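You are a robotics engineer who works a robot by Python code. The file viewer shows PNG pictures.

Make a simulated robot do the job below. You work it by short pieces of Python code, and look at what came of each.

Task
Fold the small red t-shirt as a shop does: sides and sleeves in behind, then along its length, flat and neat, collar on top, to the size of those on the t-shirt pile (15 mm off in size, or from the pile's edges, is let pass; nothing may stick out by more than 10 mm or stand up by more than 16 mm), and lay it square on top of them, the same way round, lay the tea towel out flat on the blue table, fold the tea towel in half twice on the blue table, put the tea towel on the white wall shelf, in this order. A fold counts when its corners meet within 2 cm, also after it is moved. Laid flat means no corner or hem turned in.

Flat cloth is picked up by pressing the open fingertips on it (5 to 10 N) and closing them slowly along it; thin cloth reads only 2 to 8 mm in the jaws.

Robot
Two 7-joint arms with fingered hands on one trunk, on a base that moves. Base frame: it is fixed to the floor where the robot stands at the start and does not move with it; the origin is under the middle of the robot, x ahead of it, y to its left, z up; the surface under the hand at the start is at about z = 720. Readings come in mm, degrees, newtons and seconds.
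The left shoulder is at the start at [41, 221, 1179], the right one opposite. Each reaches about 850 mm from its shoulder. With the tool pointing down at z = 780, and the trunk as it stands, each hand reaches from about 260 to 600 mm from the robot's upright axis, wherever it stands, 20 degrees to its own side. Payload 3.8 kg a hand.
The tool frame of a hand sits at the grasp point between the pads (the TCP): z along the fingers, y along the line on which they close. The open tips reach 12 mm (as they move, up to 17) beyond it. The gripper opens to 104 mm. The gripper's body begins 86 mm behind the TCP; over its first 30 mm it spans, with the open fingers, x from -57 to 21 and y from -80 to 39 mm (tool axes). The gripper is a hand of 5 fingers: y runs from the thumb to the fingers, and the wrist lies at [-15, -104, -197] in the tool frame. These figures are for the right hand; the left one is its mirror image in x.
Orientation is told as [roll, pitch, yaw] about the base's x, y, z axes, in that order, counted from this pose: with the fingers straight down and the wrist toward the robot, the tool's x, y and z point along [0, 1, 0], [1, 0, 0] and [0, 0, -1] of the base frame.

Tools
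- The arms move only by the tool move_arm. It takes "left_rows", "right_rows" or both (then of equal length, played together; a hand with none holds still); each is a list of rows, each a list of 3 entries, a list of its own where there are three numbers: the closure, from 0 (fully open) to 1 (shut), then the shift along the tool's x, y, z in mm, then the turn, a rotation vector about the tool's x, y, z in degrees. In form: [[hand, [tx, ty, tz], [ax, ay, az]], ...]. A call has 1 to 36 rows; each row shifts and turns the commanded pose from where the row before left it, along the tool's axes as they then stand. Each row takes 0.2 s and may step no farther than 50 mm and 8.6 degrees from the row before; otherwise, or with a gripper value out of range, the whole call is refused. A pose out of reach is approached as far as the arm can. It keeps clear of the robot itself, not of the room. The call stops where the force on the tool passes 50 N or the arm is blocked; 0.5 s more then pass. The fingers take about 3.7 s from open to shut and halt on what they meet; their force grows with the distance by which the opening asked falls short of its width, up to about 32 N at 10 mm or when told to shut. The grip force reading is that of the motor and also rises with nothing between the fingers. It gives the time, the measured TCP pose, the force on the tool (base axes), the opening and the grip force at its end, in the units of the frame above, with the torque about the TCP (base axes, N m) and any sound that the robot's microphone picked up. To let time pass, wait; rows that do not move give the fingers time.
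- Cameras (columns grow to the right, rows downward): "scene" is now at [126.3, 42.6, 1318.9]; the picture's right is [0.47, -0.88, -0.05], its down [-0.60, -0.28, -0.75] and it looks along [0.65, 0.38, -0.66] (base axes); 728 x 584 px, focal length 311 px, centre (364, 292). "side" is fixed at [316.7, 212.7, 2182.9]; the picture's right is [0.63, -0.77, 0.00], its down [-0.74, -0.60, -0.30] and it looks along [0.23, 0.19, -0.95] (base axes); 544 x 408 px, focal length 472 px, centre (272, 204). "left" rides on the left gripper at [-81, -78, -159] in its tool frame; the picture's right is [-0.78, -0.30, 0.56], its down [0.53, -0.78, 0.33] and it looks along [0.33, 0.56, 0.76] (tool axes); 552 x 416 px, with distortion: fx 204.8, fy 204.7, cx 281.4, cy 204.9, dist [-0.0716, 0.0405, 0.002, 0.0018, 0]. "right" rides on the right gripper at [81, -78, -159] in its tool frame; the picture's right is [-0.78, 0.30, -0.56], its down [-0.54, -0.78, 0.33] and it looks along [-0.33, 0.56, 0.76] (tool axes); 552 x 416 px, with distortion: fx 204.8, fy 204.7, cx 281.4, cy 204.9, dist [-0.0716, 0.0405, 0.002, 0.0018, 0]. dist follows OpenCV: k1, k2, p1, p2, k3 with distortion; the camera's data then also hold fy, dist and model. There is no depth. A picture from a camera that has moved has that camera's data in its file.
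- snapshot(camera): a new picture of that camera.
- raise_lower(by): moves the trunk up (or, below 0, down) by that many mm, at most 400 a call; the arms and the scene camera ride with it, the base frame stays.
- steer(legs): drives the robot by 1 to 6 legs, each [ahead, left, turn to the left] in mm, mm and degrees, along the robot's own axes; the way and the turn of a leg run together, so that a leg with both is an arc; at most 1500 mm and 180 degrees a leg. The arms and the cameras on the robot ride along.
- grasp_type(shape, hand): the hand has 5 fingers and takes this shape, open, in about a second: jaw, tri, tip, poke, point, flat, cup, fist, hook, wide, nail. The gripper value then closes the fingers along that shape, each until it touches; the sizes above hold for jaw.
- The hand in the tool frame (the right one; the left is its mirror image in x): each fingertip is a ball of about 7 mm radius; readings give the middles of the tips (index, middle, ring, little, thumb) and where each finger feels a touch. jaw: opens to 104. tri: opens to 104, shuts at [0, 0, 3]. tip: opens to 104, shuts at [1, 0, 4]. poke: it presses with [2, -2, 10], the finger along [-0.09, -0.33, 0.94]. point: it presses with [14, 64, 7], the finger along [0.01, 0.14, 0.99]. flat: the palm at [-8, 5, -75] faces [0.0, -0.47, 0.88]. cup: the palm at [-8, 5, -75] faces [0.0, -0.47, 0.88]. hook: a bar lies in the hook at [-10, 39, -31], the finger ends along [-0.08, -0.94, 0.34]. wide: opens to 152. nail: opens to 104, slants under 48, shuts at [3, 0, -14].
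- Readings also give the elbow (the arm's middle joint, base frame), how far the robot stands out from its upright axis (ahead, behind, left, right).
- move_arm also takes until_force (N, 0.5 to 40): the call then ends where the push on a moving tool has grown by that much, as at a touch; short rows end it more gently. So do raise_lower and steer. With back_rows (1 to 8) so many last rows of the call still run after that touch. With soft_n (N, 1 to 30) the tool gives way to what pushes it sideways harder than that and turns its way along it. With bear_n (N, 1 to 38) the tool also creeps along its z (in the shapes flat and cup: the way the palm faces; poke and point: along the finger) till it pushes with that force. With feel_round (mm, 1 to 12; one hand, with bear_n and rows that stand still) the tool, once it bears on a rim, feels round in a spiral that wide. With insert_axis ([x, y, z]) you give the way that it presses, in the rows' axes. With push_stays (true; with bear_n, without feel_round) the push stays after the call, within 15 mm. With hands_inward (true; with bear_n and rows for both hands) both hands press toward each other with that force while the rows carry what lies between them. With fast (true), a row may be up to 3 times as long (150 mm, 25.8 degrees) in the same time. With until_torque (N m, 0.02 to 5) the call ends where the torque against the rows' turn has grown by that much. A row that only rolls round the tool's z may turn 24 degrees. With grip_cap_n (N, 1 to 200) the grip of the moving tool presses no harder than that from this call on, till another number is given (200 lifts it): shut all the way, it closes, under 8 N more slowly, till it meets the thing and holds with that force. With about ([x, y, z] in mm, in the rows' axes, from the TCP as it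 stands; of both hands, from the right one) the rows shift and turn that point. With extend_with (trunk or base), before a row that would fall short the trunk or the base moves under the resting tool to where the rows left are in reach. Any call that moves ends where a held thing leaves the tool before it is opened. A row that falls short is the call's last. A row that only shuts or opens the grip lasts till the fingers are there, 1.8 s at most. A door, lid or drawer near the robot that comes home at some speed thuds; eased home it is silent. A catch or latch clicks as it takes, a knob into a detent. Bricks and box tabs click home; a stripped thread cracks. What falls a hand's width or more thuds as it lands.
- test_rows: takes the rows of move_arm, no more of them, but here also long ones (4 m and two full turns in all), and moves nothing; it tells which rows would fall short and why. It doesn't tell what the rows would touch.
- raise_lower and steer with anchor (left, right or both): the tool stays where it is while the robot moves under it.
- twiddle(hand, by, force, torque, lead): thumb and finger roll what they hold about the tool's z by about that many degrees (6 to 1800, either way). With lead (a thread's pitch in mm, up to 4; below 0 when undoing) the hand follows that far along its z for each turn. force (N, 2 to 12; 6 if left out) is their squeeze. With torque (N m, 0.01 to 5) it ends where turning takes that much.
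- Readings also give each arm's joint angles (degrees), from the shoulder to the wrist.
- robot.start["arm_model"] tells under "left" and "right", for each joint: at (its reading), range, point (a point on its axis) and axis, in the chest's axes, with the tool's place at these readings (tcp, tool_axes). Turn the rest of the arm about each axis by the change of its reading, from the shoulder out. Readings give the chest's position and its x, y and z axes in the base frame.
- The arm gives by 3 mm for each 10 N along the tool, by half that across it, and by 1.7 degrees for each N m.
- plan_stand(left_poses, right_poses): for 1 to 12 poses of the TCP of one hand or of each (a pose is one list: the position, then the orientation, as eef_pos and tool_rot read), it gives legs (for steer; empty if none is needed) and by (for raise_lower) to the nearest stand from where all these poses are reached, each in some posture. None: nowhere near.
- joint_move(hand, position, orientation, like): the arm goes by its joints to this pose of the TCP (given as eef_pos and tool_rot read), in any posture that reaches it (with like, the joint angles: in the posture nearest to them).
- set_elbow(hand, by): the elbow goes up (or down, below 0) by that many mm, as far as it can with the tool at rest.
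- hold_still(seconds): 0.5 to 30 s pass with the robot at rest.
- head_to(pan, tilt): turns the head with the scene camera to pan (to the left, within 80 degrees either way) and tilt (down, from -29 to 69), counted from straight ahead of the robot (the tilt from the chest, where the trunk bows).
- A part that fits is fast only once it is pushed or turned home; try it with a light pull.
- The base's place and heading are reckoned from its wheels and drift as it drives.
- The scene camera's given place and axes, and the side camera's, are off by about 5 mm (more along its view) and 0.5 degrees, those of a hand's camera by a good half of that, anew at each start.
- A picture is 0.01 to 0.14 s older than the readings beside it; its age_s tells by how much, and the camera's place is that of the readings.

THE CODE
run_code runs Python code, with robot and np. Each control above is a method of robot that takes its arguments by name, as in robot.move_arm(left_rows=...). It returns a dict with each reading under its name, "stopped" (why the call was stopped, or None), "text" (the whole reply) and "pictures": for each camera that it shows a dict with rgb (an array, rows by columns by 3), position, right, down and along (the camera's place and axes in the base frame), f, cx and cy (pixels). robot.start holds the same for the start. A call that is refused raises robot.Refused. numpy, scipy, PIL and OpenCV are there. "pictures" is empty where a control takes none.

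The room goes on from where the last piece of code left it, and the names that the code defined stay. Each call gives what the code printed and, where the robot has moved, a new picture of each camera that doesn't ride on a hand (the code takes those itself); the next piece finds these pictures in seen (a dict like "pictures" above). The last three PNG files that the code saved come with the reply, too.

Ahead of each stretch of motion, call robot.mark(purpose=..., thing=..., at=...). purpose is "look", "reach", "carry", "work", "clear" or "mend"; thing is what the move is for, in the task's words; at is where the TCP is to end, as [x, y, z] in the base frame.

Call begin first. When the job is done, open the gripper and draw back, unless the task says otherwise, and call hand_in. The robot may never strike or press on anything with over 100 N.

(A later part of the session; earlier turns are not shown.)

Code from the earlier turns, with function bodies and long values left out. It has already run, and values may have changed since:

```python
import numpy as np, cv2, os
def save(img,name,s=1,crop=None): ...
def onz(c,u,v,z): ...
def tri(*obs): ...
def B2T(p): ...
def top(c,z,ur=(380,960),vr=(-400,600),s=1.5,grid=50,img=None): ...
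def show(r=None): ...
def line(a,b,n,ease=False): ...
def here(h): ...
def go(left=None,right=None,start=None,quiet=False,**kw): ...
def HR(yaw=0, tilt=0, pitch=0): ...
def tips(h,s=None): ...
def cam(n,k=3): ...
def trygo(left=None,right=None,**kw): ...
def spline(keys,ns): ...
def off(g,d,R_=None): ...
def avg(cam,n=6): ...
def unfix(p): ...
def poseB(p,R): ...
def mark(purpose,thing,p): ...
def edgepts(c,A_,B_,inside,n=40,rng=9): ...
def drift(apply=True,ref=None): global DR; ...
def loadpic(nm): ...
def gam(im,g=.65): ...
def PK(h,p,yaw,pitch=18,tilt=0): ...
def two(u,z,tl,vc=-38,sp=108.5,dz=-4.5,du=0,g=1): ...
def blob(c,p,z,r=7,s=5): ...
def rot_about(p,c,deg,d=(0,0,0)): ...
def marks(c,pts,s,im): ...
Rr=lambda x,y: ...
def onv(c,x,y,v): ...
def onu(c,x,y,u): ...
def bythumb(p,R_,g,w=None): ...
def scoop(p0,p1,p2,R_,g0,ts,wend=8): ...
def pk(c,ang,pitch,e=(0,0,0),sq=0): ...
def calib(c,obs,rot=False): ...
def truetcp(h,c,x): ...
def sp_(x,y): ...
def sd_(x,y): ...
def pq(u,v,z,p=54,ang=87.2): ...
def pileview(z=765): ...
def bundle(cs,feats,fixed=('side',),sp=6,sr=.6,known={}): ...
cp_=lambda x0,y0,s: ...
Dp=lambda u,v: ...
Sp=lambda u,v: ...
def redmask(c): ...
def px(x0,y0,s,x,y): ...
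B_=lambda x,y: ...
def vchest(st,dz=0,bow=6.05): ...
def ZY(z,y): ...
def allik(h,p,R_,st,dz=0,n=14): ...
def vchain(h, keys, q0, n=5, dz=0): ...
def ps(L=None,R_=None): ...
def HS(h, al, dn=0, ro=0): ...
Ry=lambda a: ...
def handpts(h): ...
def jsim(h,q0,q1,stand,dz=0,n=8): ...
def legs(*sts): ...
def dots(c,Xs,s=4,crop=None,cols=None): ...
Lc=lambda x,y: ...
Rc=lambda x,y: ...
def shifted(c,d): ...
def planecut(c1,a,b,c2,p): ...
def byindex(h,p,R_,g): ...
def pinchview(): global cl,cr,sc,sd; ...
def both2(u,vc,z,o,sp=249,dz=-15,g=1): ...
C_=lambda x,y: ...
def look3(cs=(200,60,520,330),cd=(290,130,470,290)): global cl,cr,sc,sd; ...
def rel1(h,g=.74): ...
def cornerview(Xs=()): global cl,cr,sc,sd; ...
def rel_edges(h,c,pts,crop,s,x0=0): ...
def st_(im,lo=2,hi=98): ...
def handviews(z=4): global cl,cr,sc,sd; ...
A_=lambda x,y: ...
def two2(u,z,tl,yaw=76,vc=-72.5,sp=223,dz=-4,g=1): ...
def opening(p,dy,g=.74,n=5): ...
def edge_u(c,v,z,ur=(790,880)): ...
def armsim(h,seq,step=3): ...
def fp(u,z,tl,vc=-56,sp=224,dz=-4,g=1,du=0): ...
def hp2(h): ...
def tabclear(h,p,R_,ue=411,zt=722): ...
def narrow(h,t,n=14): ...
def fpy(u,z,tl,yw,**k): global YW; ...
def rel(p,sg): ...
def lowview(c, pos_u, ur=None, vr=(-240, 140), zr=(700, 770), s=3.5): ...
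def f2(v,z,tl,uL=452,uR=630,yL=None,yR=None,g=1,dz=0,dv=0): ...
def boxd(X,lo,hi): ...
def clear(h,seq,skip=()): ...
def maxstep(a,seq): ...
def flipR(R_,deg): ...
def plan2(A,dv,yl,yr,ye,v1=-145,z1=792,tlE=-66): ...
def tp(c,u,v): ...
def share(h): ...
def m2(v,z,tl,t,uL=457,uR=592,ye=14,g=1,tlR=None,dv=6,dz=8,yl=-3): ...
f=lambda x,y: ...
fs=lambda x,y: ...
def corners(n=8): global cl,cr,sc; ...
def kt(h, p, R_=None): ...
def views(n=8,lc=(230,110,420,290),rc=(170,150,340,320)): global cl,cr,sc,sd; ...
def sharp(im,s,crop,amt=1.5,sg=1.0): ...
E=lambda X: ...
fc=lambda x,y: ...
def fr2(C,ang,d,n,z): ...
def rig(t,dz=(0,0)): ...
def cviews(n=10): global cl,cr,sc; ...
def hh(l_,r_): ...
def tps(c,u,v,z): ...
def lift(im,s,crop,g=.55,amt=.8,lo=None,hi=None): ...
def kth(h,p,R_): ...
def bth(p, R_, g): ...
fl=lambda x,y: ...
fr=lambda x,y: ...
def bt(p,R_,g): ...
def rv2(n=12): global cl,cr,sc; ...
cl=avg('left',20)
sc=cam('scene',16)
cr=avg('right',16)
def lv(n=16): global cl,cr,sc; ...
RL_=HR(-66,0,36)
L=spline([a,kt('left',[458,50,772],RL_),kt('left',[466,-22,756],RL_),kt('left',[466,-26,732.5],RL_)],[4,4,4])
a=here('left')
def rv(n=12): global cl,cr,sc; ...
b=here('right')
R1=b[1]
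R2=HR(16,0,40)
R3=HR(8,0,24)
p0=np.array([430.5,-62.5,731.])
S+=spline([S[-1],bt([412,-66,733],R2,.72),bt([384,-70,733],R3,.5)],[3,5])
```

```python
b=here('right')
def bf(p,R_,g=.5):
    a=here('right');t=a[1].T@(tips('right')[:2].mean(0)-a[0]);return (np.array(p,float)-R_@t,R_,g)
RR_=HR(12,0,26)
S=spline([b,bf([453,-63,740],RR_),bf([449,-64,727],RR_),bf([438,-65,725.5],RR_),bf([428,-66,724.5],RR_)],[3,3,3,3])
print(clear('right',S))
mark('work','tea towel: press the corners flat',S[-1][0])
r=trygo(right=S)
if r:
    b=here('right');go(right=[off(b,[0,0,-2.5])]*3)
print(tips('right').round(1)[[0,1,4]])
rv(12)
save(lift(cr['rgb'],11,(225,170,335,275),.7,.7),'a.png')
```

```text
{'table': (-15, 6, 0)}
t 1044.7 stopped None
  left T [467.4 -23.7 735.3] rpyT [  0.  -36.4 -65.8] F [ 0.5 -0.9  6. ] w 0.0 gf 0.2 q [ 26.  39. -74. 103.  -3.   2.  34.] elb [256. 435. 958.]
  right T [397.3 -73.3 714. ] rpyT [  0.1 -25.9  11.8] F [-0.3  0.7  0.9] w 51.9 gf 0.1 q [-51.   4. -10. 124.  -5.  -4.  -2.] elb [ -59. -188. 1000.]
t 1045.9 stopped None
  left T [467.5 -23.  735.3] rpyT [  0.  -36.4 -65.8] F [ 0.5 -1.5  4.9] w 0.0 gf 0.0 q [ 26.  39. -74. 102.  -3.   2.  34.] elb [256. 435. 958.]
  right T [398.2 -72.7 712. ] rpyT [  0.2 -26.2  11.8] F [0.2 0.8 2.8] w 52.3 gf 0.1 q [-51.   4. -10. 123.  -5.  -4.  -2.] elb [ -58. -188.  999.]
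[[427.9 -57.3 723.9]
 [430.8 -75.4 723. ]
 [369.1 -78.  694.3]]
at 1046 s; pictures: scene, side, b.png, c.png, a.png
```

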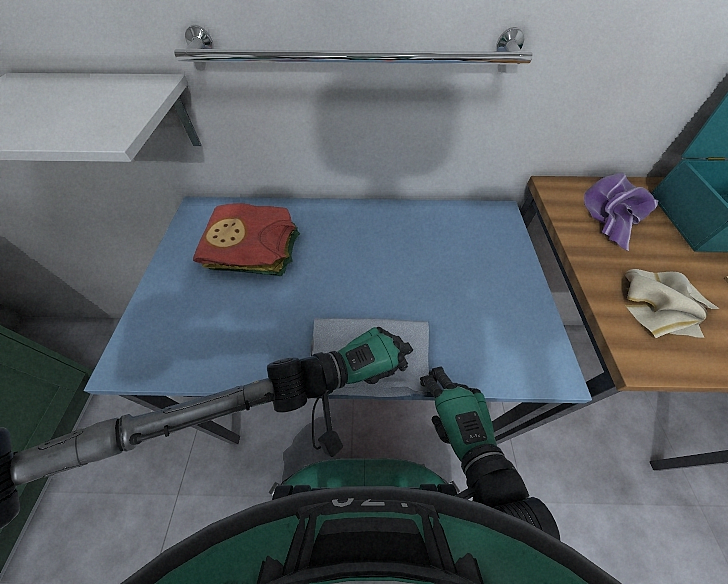

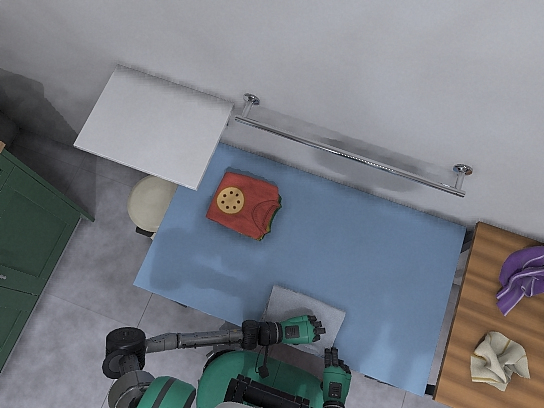

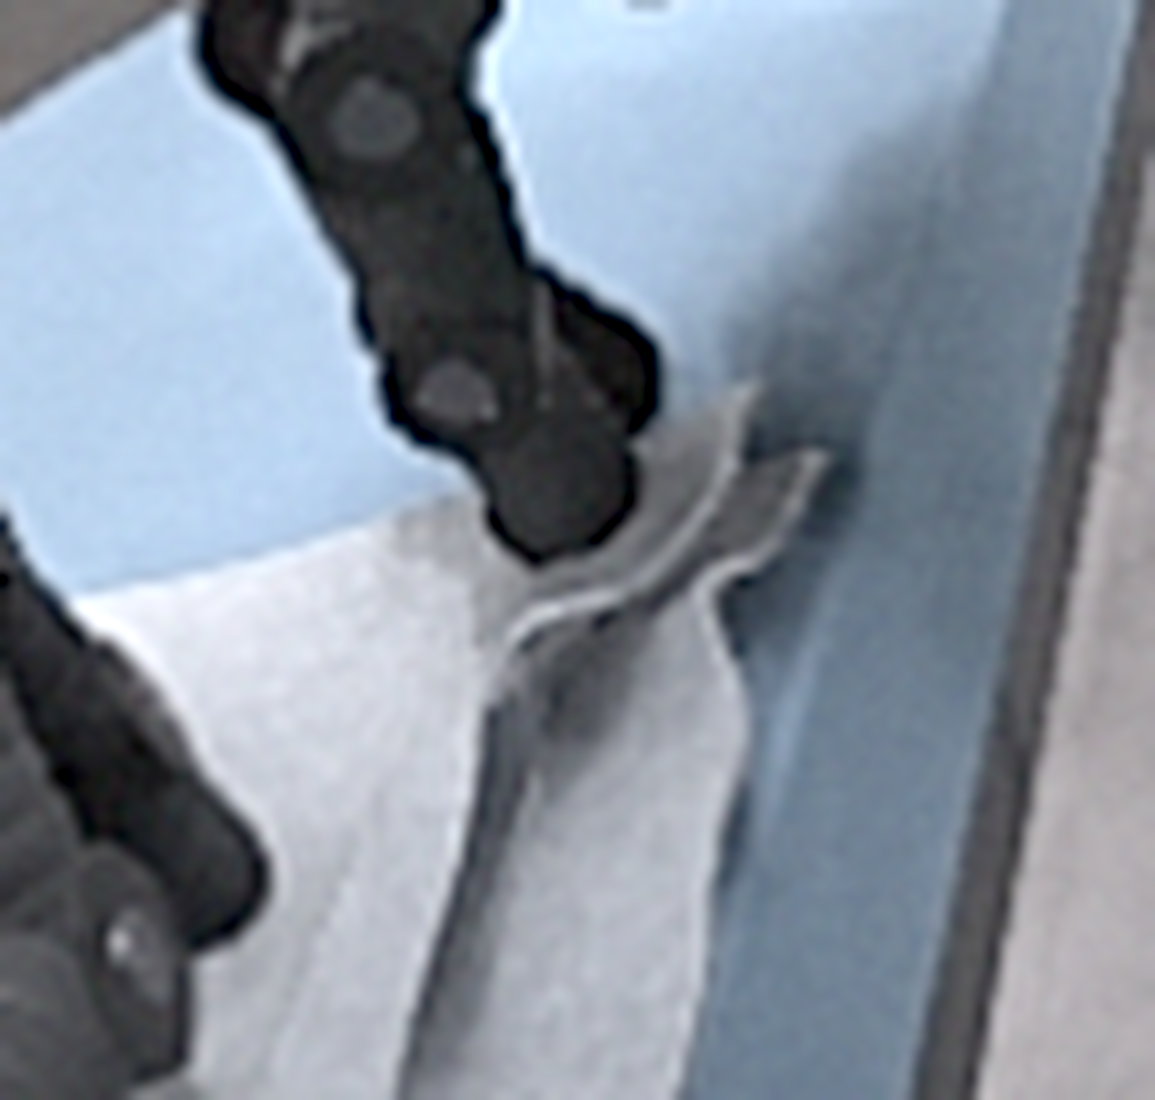

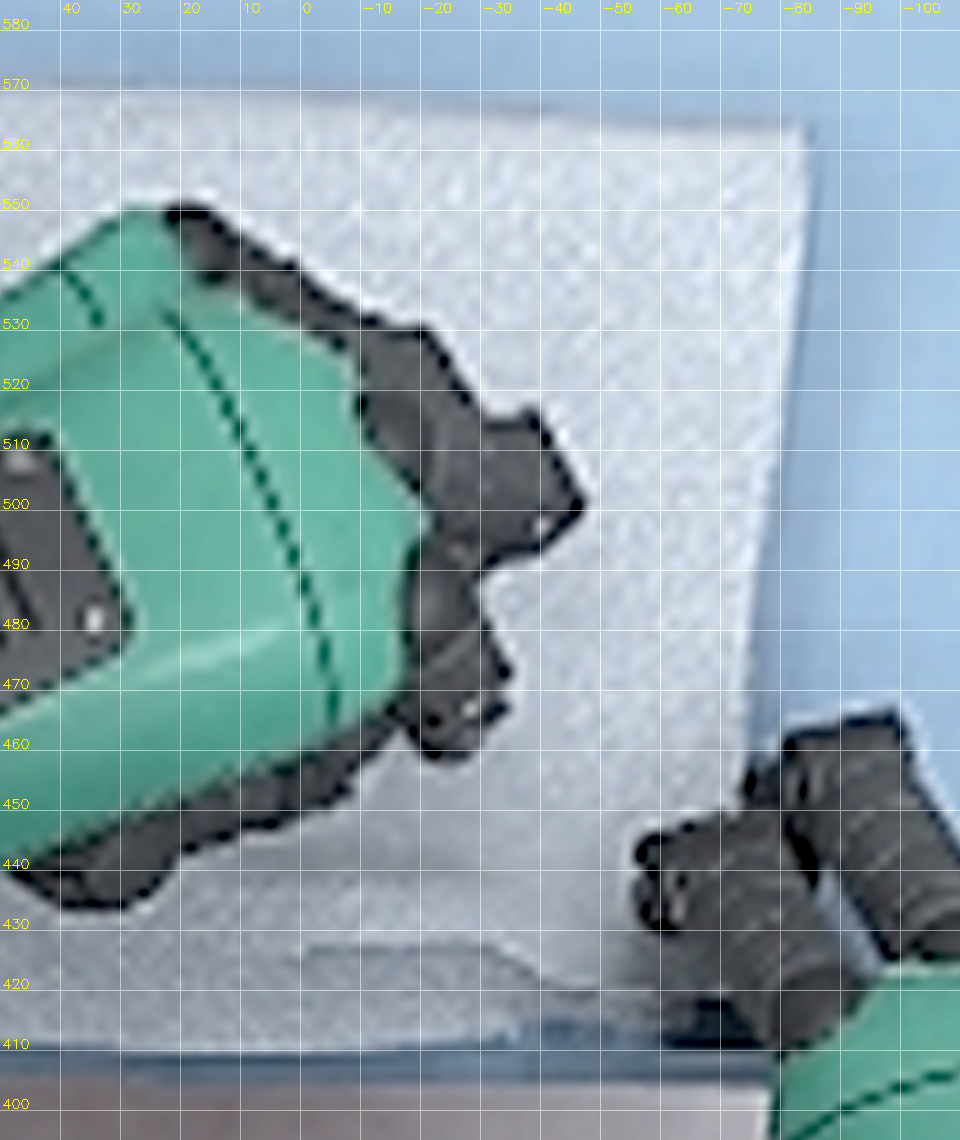

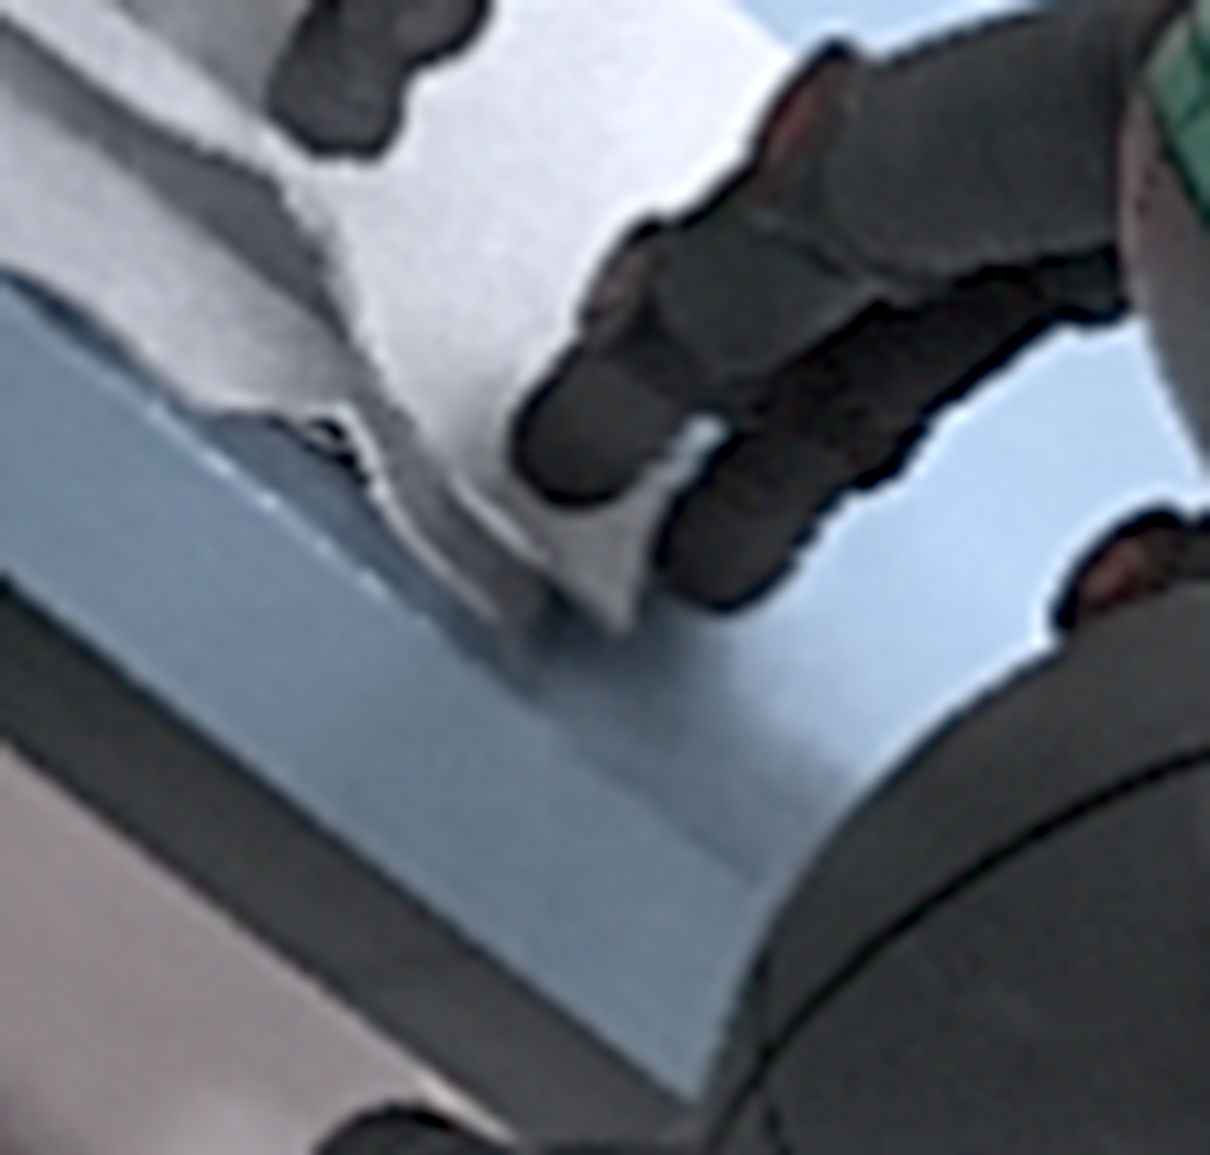

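```python
b=here('right')
S=spline([b,off(b,[2,0,14]),(b[0]+[14,-30,48],HR(22,0,30),.5)],[3,4])
mark('clear','tea towel: corners',S[-1][0])
r=trygo(right=S);print(tips('right').round(1)[[0,1,4]])
rv(20)
save(lift(cr['rgb'],14,(175,215,260,295),.7,.7),'a.png')
save(lift(cl['rgb'],16,(290,180,360,250),.7,.7),'b.png')
```

```text
t 1047.8 stopped None
  left T [467.6 -23.9 735.3] rpyT [  0.  -36.4 -65.8] F [ 1.2 -2.1  5.3] w 0.0 gf 0.1 q [ 26.  39. -74. 102.  -3.   2.  34.] elb [256. 435. 958.]
  right T [ 411.8 -102.5  759.1] rpyT [ -0.2 -29.8  22. ] F [-0.2  0.5  0.5] w 51.9 gf 0.0 q [-51.  25.  -6. 131.   4.  -4.   4.] elb [ -38. -295. 1015.]
[[ 437.6  -82.   771.6]
 [ 443.7  -99.6  772.1]
 [ 385.2 -112.4  739.6]]
at 1048 s; pictures: scene, side, c.png, a.png, b.png
```

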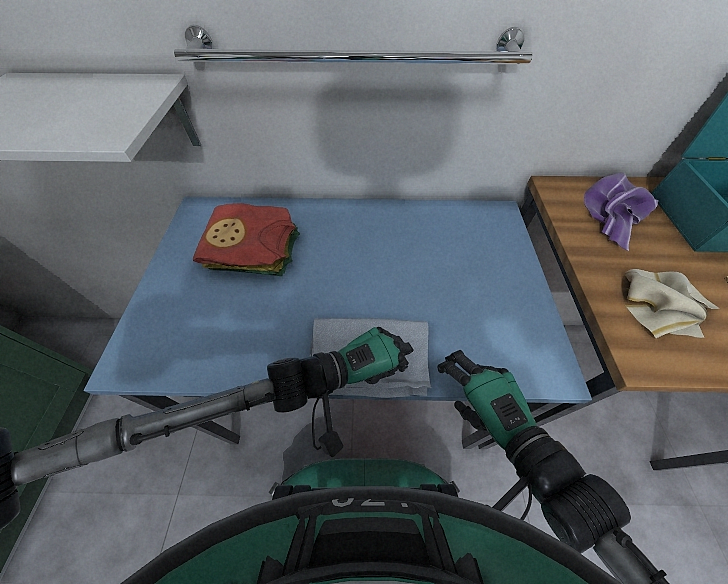

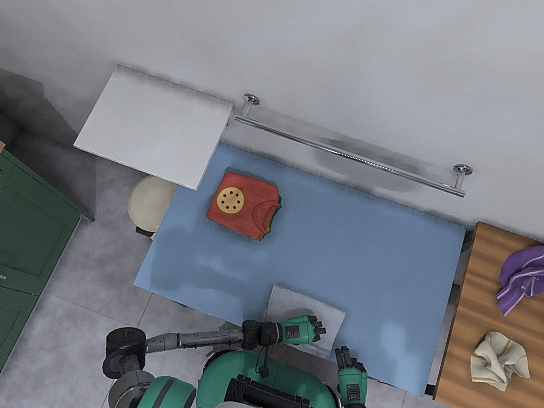

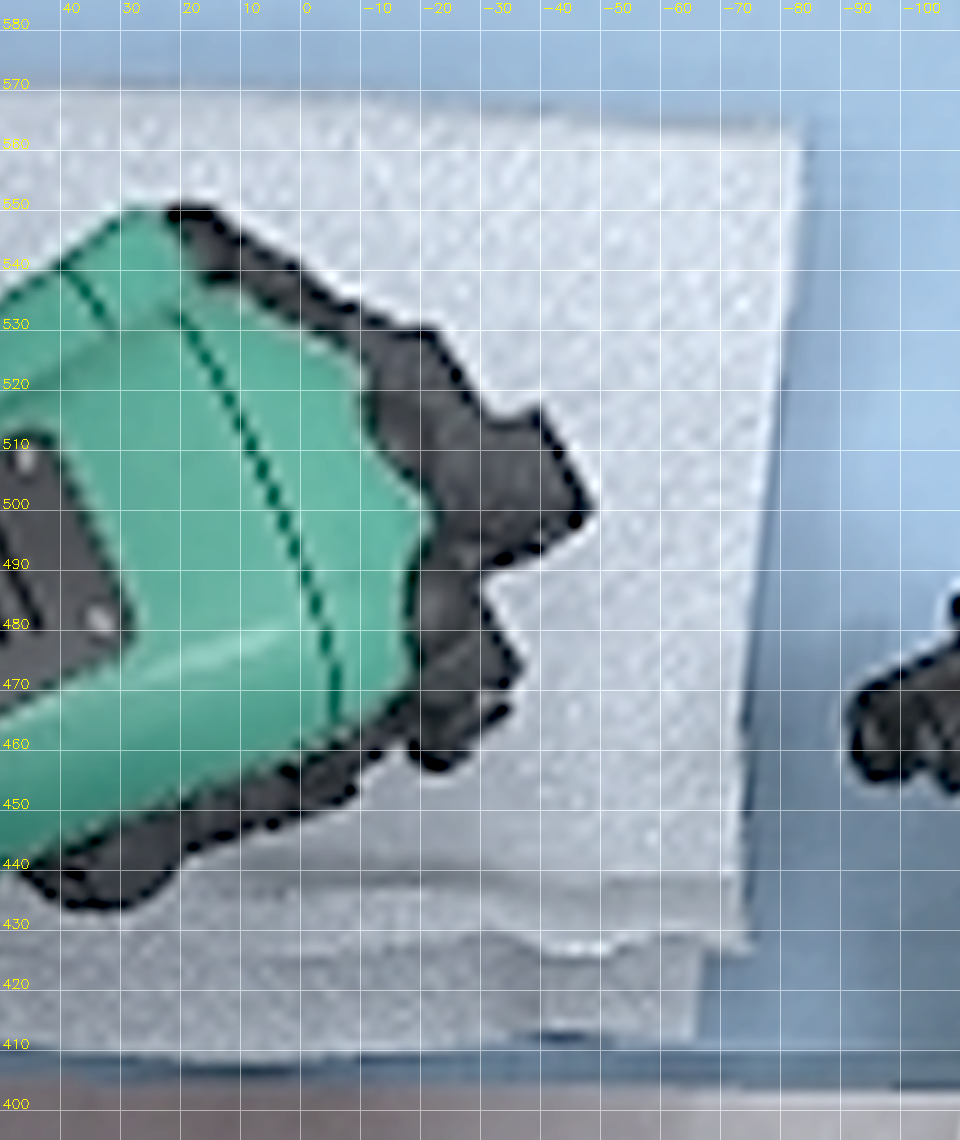

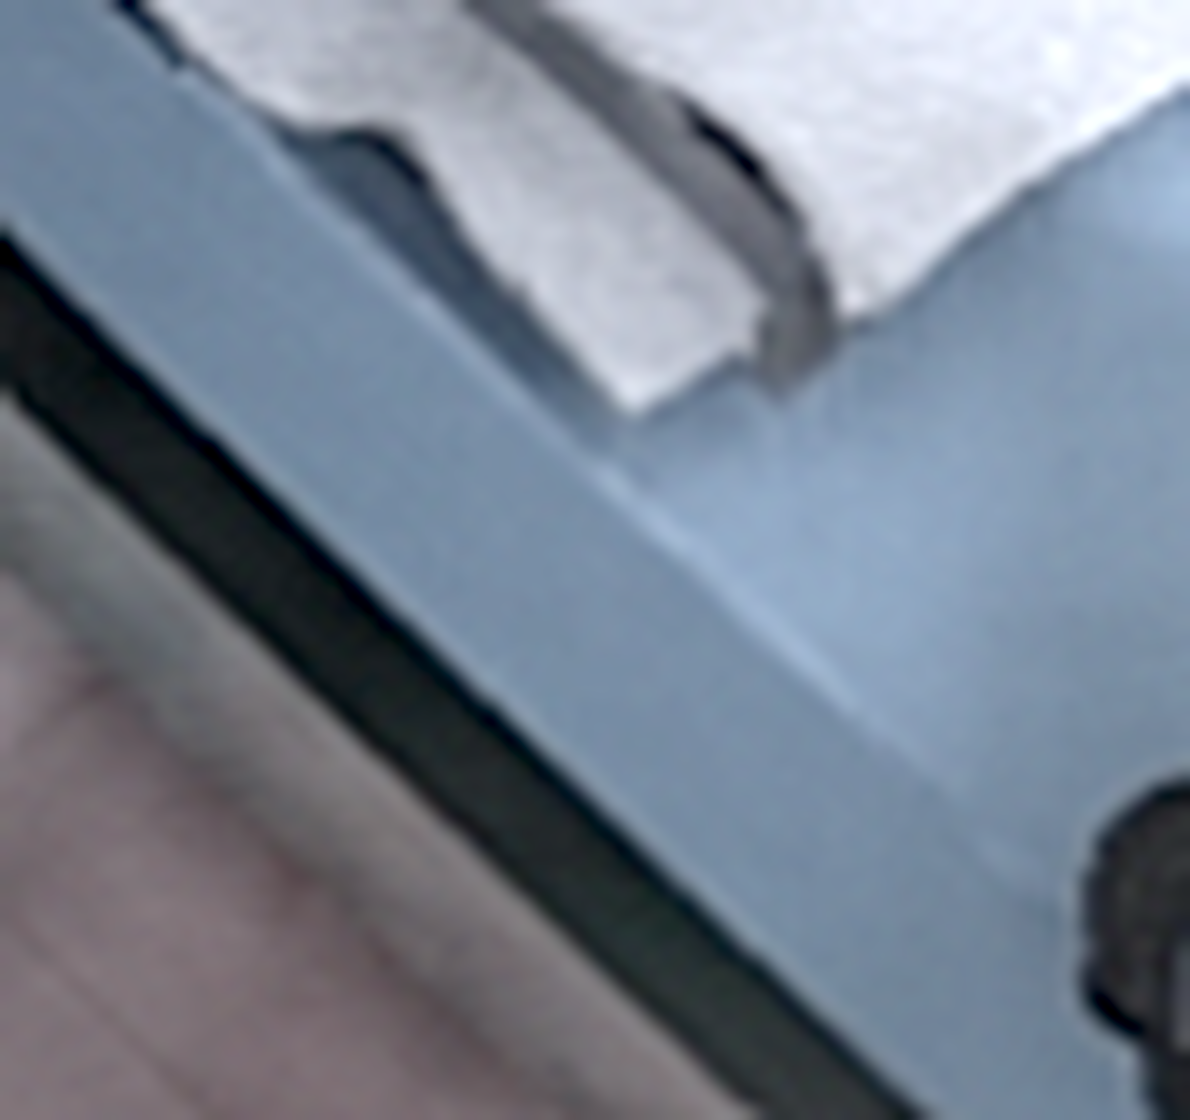

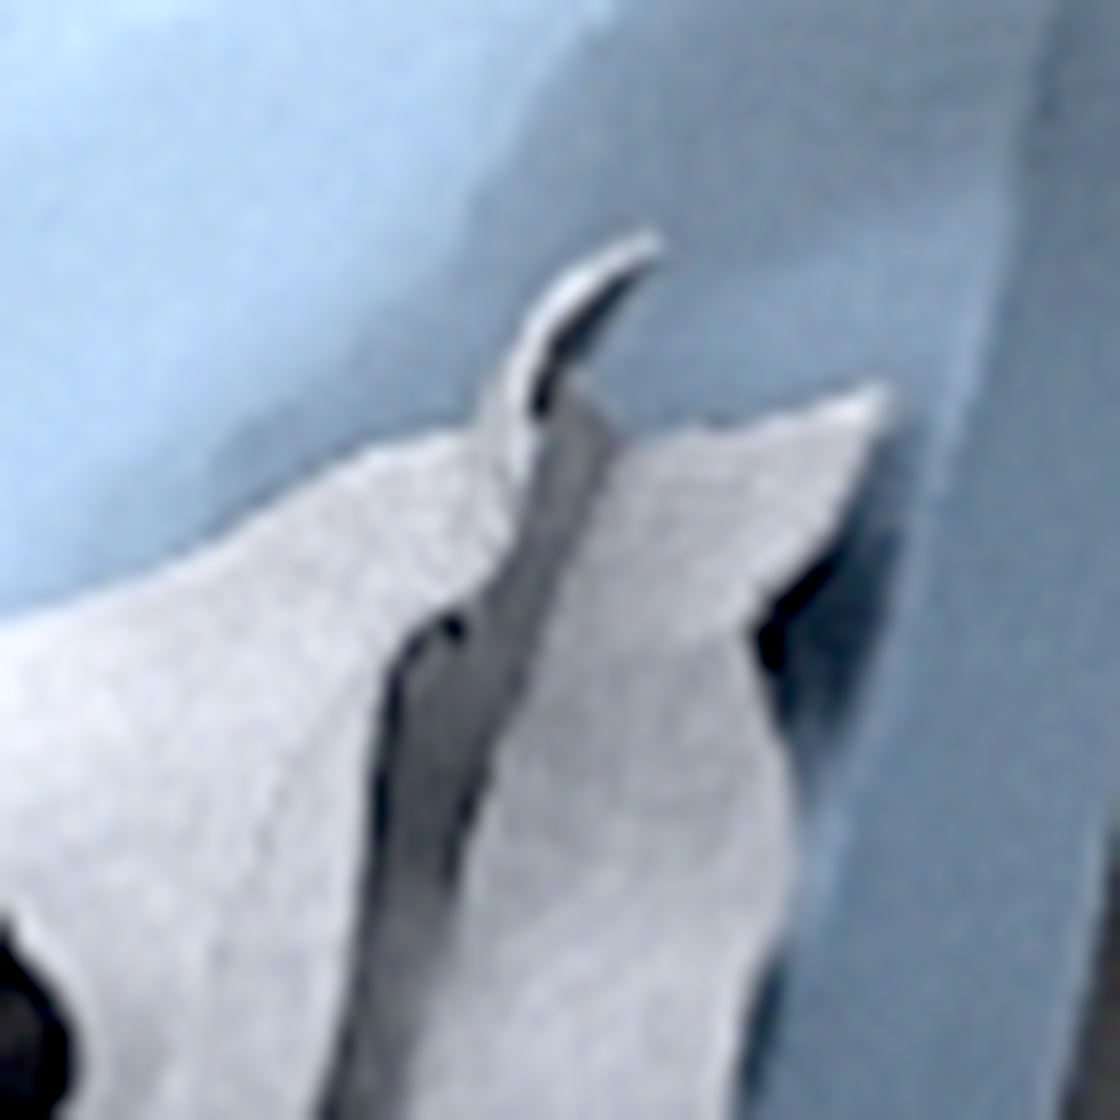

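```python
cr=avg('right',30);cl=avg('left',30)
fl=lambda x,y:(cl,*px(290,180,16,x,y));fr=lambda x,y:(cr,*px(175,215,14,x,y))
for n,l_,r_,s_ in [('L3',(885,385),(632,412),(411.5,-66)),('L4',(655,235),(842,338),(426.5,-75)),('L2',(570,365),(780,395),None)]:
    X,e=tri(fl(*l_),fr(*r_));print(n,B2T(X).round(1),e)
    if s_: X,e=tri(fl(*l_),tps(sc,*s_,726));print('   sc+l',B2T(X).round(1),e)
save(lift(cr['rgb'],24,(198,210,246,252),.7,.8),'a.png')
print(B2T(cl['position']).round(),B2T(cr['position']).round())
```

```text
L3 [409.2 -64.1 723.5] [8.5, 8.5]
   sc+l [412.5 -64.4 730. ] [2.1, 2.1]
L4 [419.2 -70.5 733.9] [9.2, 9.2]
   sc+l [423.4 -71.1 741. ] [1.5, 1.5]
L2 [425.7 -69.2 726. ] [13.1, 13.1]
[330.  86. 817.] [245. -83. 858.]
at 1048 s; pictures: a.png
```

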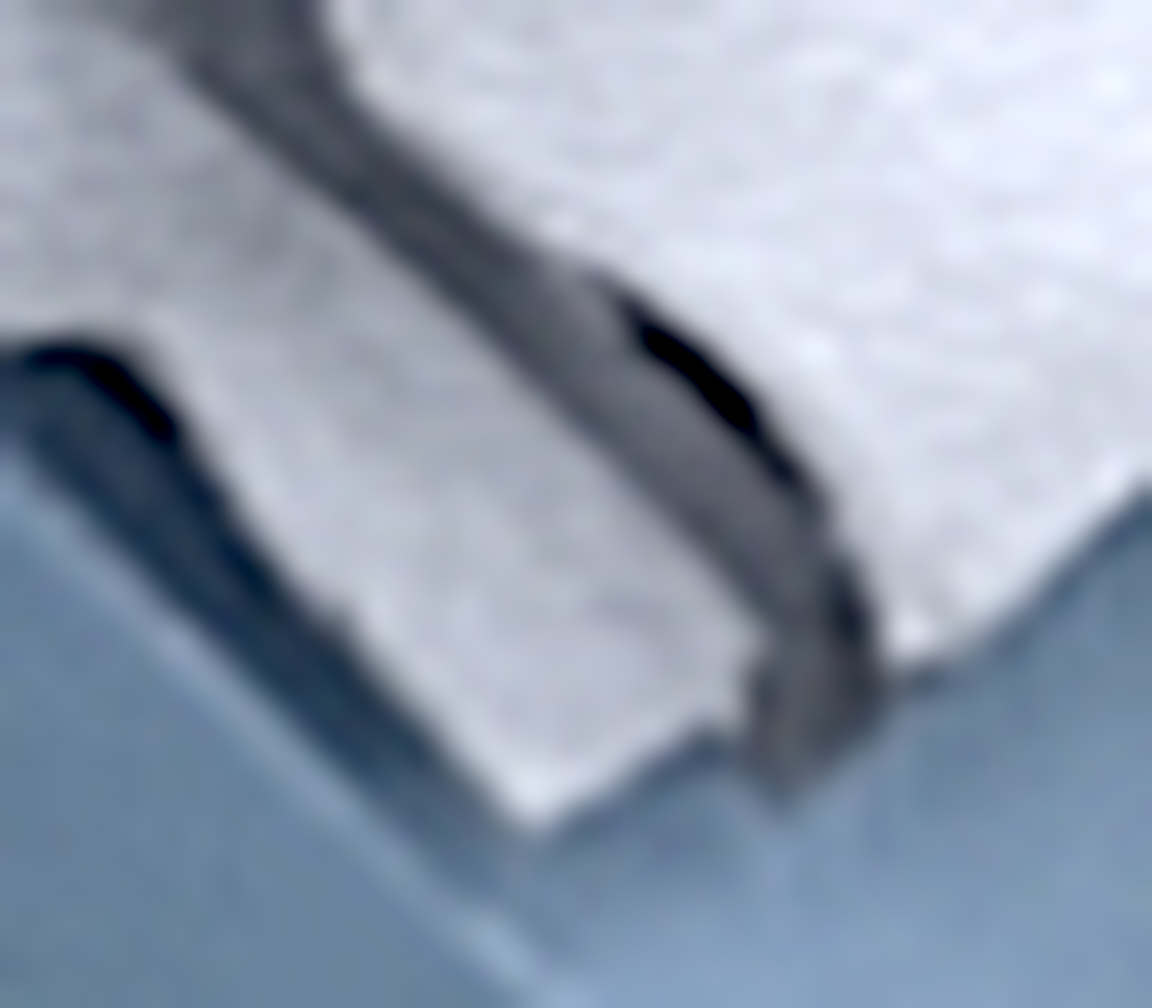

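```python
fr2=lambda x,y:(cr,*px(198,210,24,x,y))
for n,l_,r_ in [('L3',(885,385),(535,830)),('L4a',(655,235),(780,795)),('L4b',(655,235),(890,680)),('x',(570,365),(780,795)),('x2',(570,365),(750,680)),('x3',(615,440),(715,725))]:
    X,e=tri(fl(*l_),fr2(*r_));print(n,B2T(X).round(1),e)
for n,p,z in [('L3',(535,830),726),('L1?',(340,610),721),('L2?',(780,795),723),('L4?',(780,795),737),('L4b',(890,680),737)]:
    print(n,np.round(onz(cr,*px(198,210,24,*p),z-8),1))
sc=cam('scene',30)
save(lift(top(sc,726,(400,460),(-90,-20),16,10),1,(0,0,1120,960),.7,0),'c.png')
```

```text
L3 [409.3 -64.2 723.4] [8.5, 8.5]
L4a [416.5 -69.8 732.3] [12.2, 12.2]
L4b [419.  -69.9 734.4] [9.0, 9.0]
x [425.5 -69.  726.1] [13.2, 13.2]
x2 [423.8 -64.9 729.1] [11.8, 11.8]
x3 [425.2 -65.1 723.8] [11.0, 11.0]
L3 [401.1  72.7 718. ]
L1? [403.3  87.6 713. ]
L2? [417.6  72.9 715. ]
L4? [402.1  66.  729. ]
L4b [411.4  69.9 729. ]
at 1048 s; pictures: c.png
```

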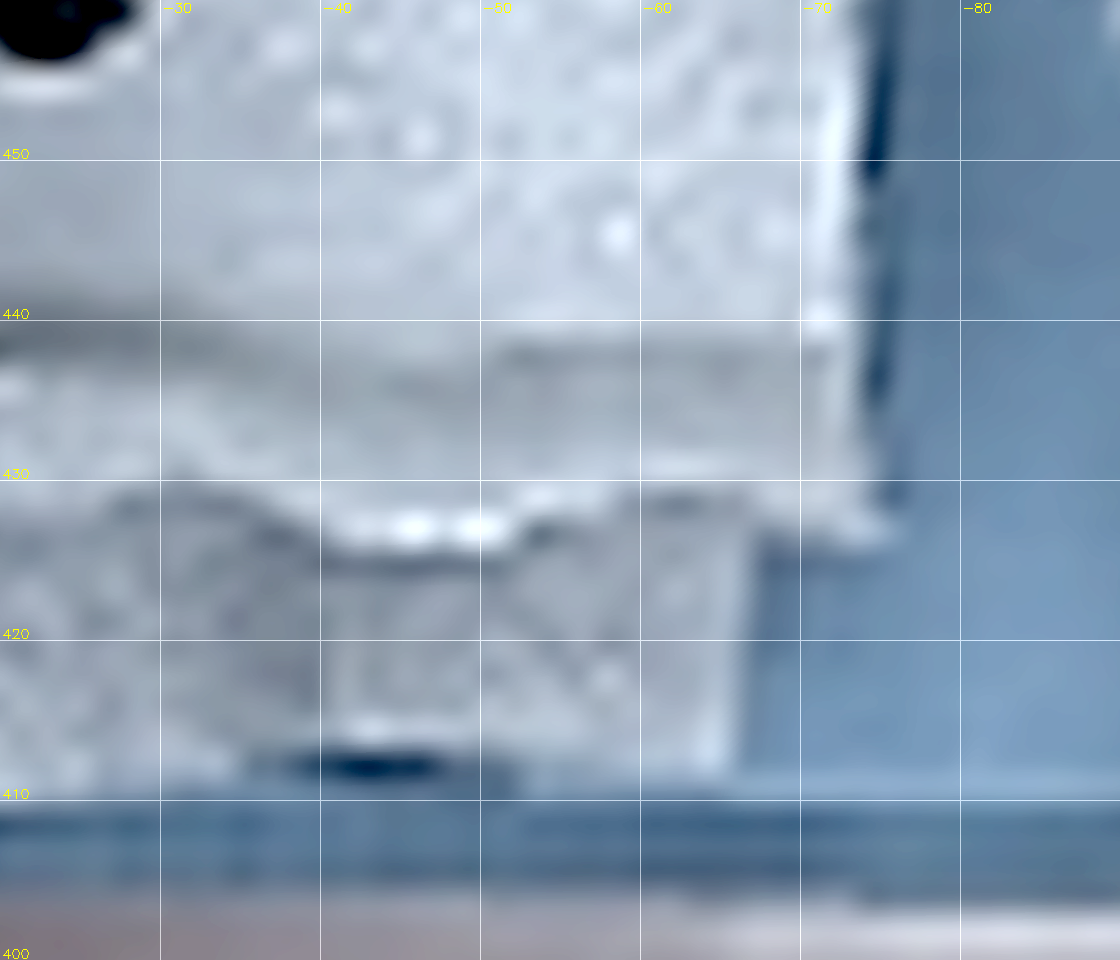

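```python
show()
rv2(8)
```

```text
t 1047.8 stopped None
  left T [467.6 -23.9 735.3] rpyT [  0.  -36.4 -65.8] F [ 1.2 -2.1  5.3] w 0.0 gf 0.1 q [ 26.  39. -74. 102.  -3.   2.  34.] elb [256. 435. 958.]
  right T [ 411.8 -102.5  759.1] rpyT [ -0.2 -29.8  22. ] F [-0.2  0.5  0.5] w 51.9 gf 0.0 q [-51.  25.  -6. 131.   4.  -4.   4.] elb [ -38. -295. 1015.]
at 1048 s; pictures: b.png, a.png, c.png
```

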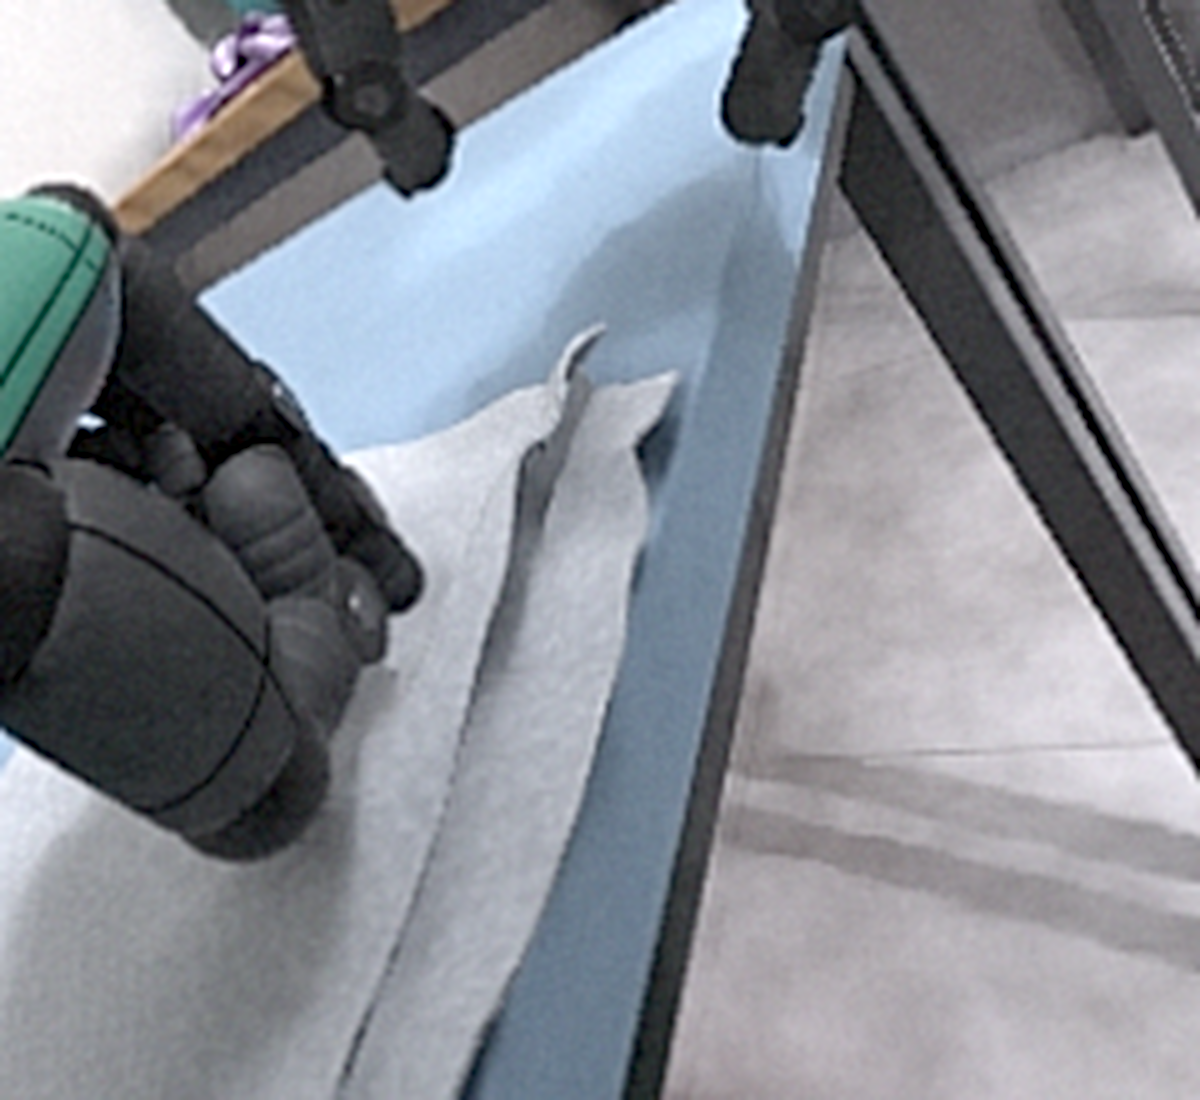

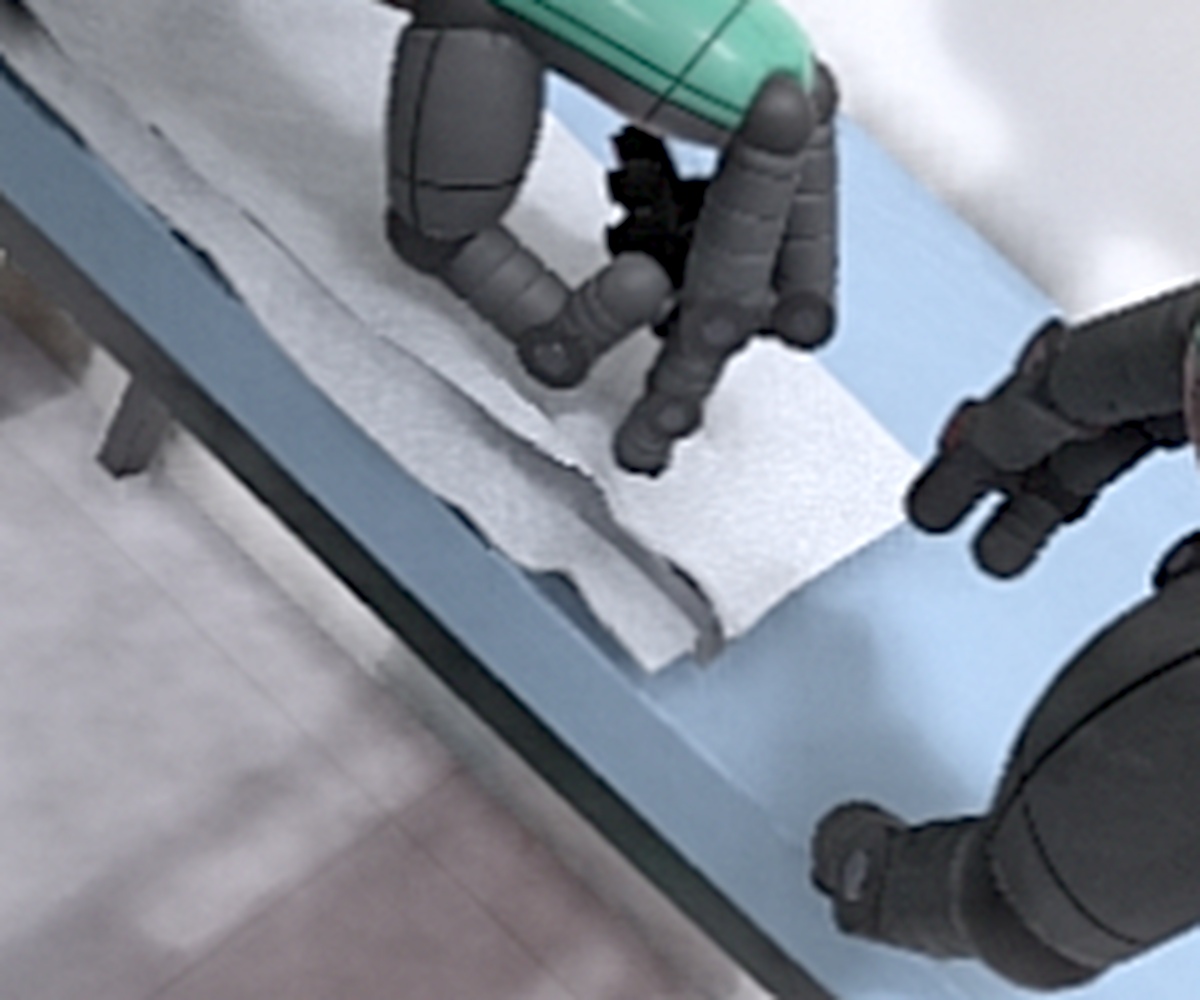

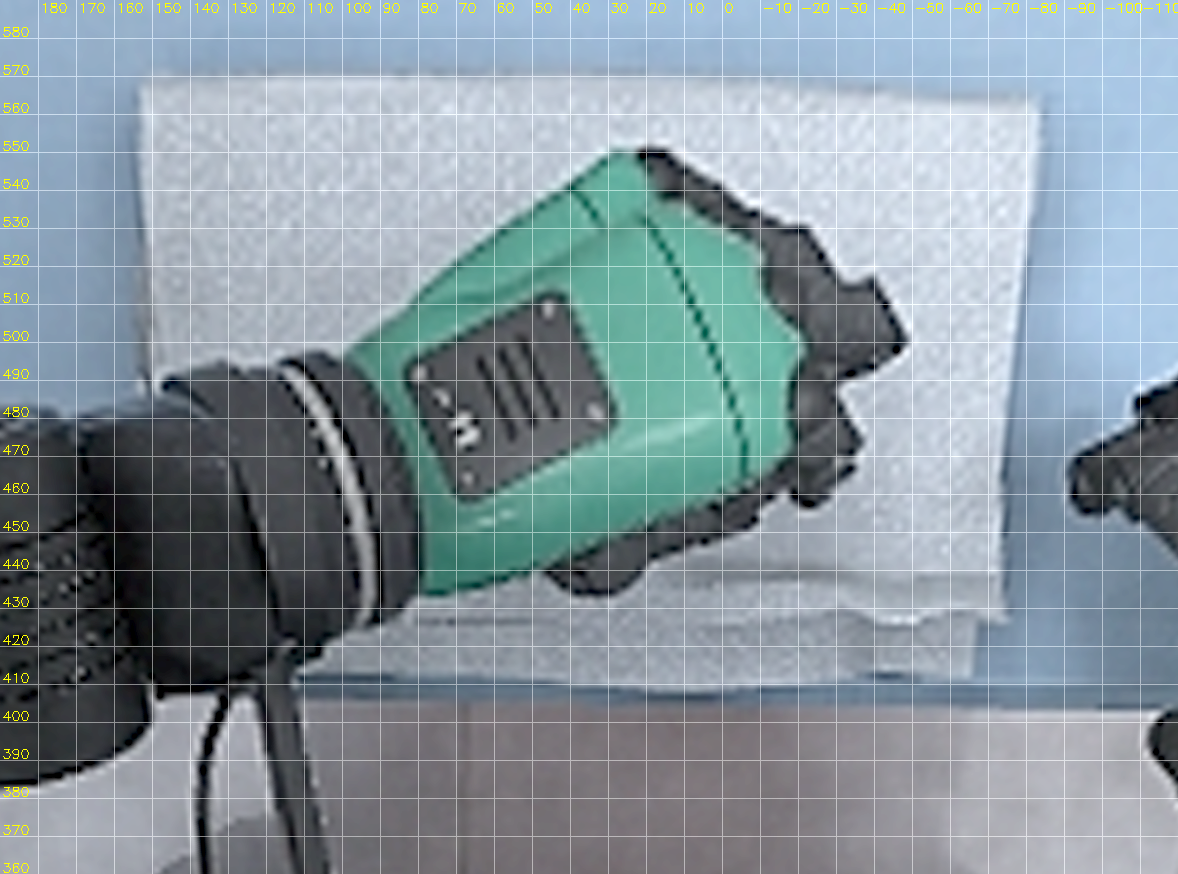

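```python
print(tips('right').round(1)); print(tips('left').round(1))
a=here('right');a=(a[0],a[1],.5)
R1=HR(14,0,30)
k1=bf((425,-59,750),R1);k2=bf((423,-59,722),R1)
mark('mend','tea towel',k2[0])
s1=line(a,k1,4,True)
print(maxstep([a]+s1))
r=trygo(right=s1,quiet=True)
print(tips('right').round(1))
rv(6)
```

```text
[[ 437.6  -82.   771.6]
 [ 443.7  -99.6  772.1]
 [ 389.9 -138.3  804.3]
 [ 390.2 -149.8  808.3]
 [ 385.2 -112.4  739.6]]
[[461.5 -20.3 730.8]
 [462.9   8.1 770.1]
 [474.9  21.9 775.8]
 [483.8  30.  779.2]
 [451.4  -2.5 766.9]]
Traceback (most recent call last):
  File "code433", line 7, in <module>
    print(maxstep([a]+s1))
          ~~~~~~~^^^^^^^^
TypeError: maxstep() missing 1 required positional argument: 'seq'
at 1048 s; pictures: none, as the robot has not moved
```

```python
r=trygo(right=s1,quiet=True)
print(tips('right').round(1))
rv(6)
```

```text
[[ 423.1  -50.4  749.6]
 [ 426.7  -68.7  750. ]
 [ 367.9  -99.6  782. ]
 [ 366.7 -111.   785.9]
 [ 367.1  -73.   717.4]]
at 1049 s; pictures: scene, side, b.png, a.png, c.png
```

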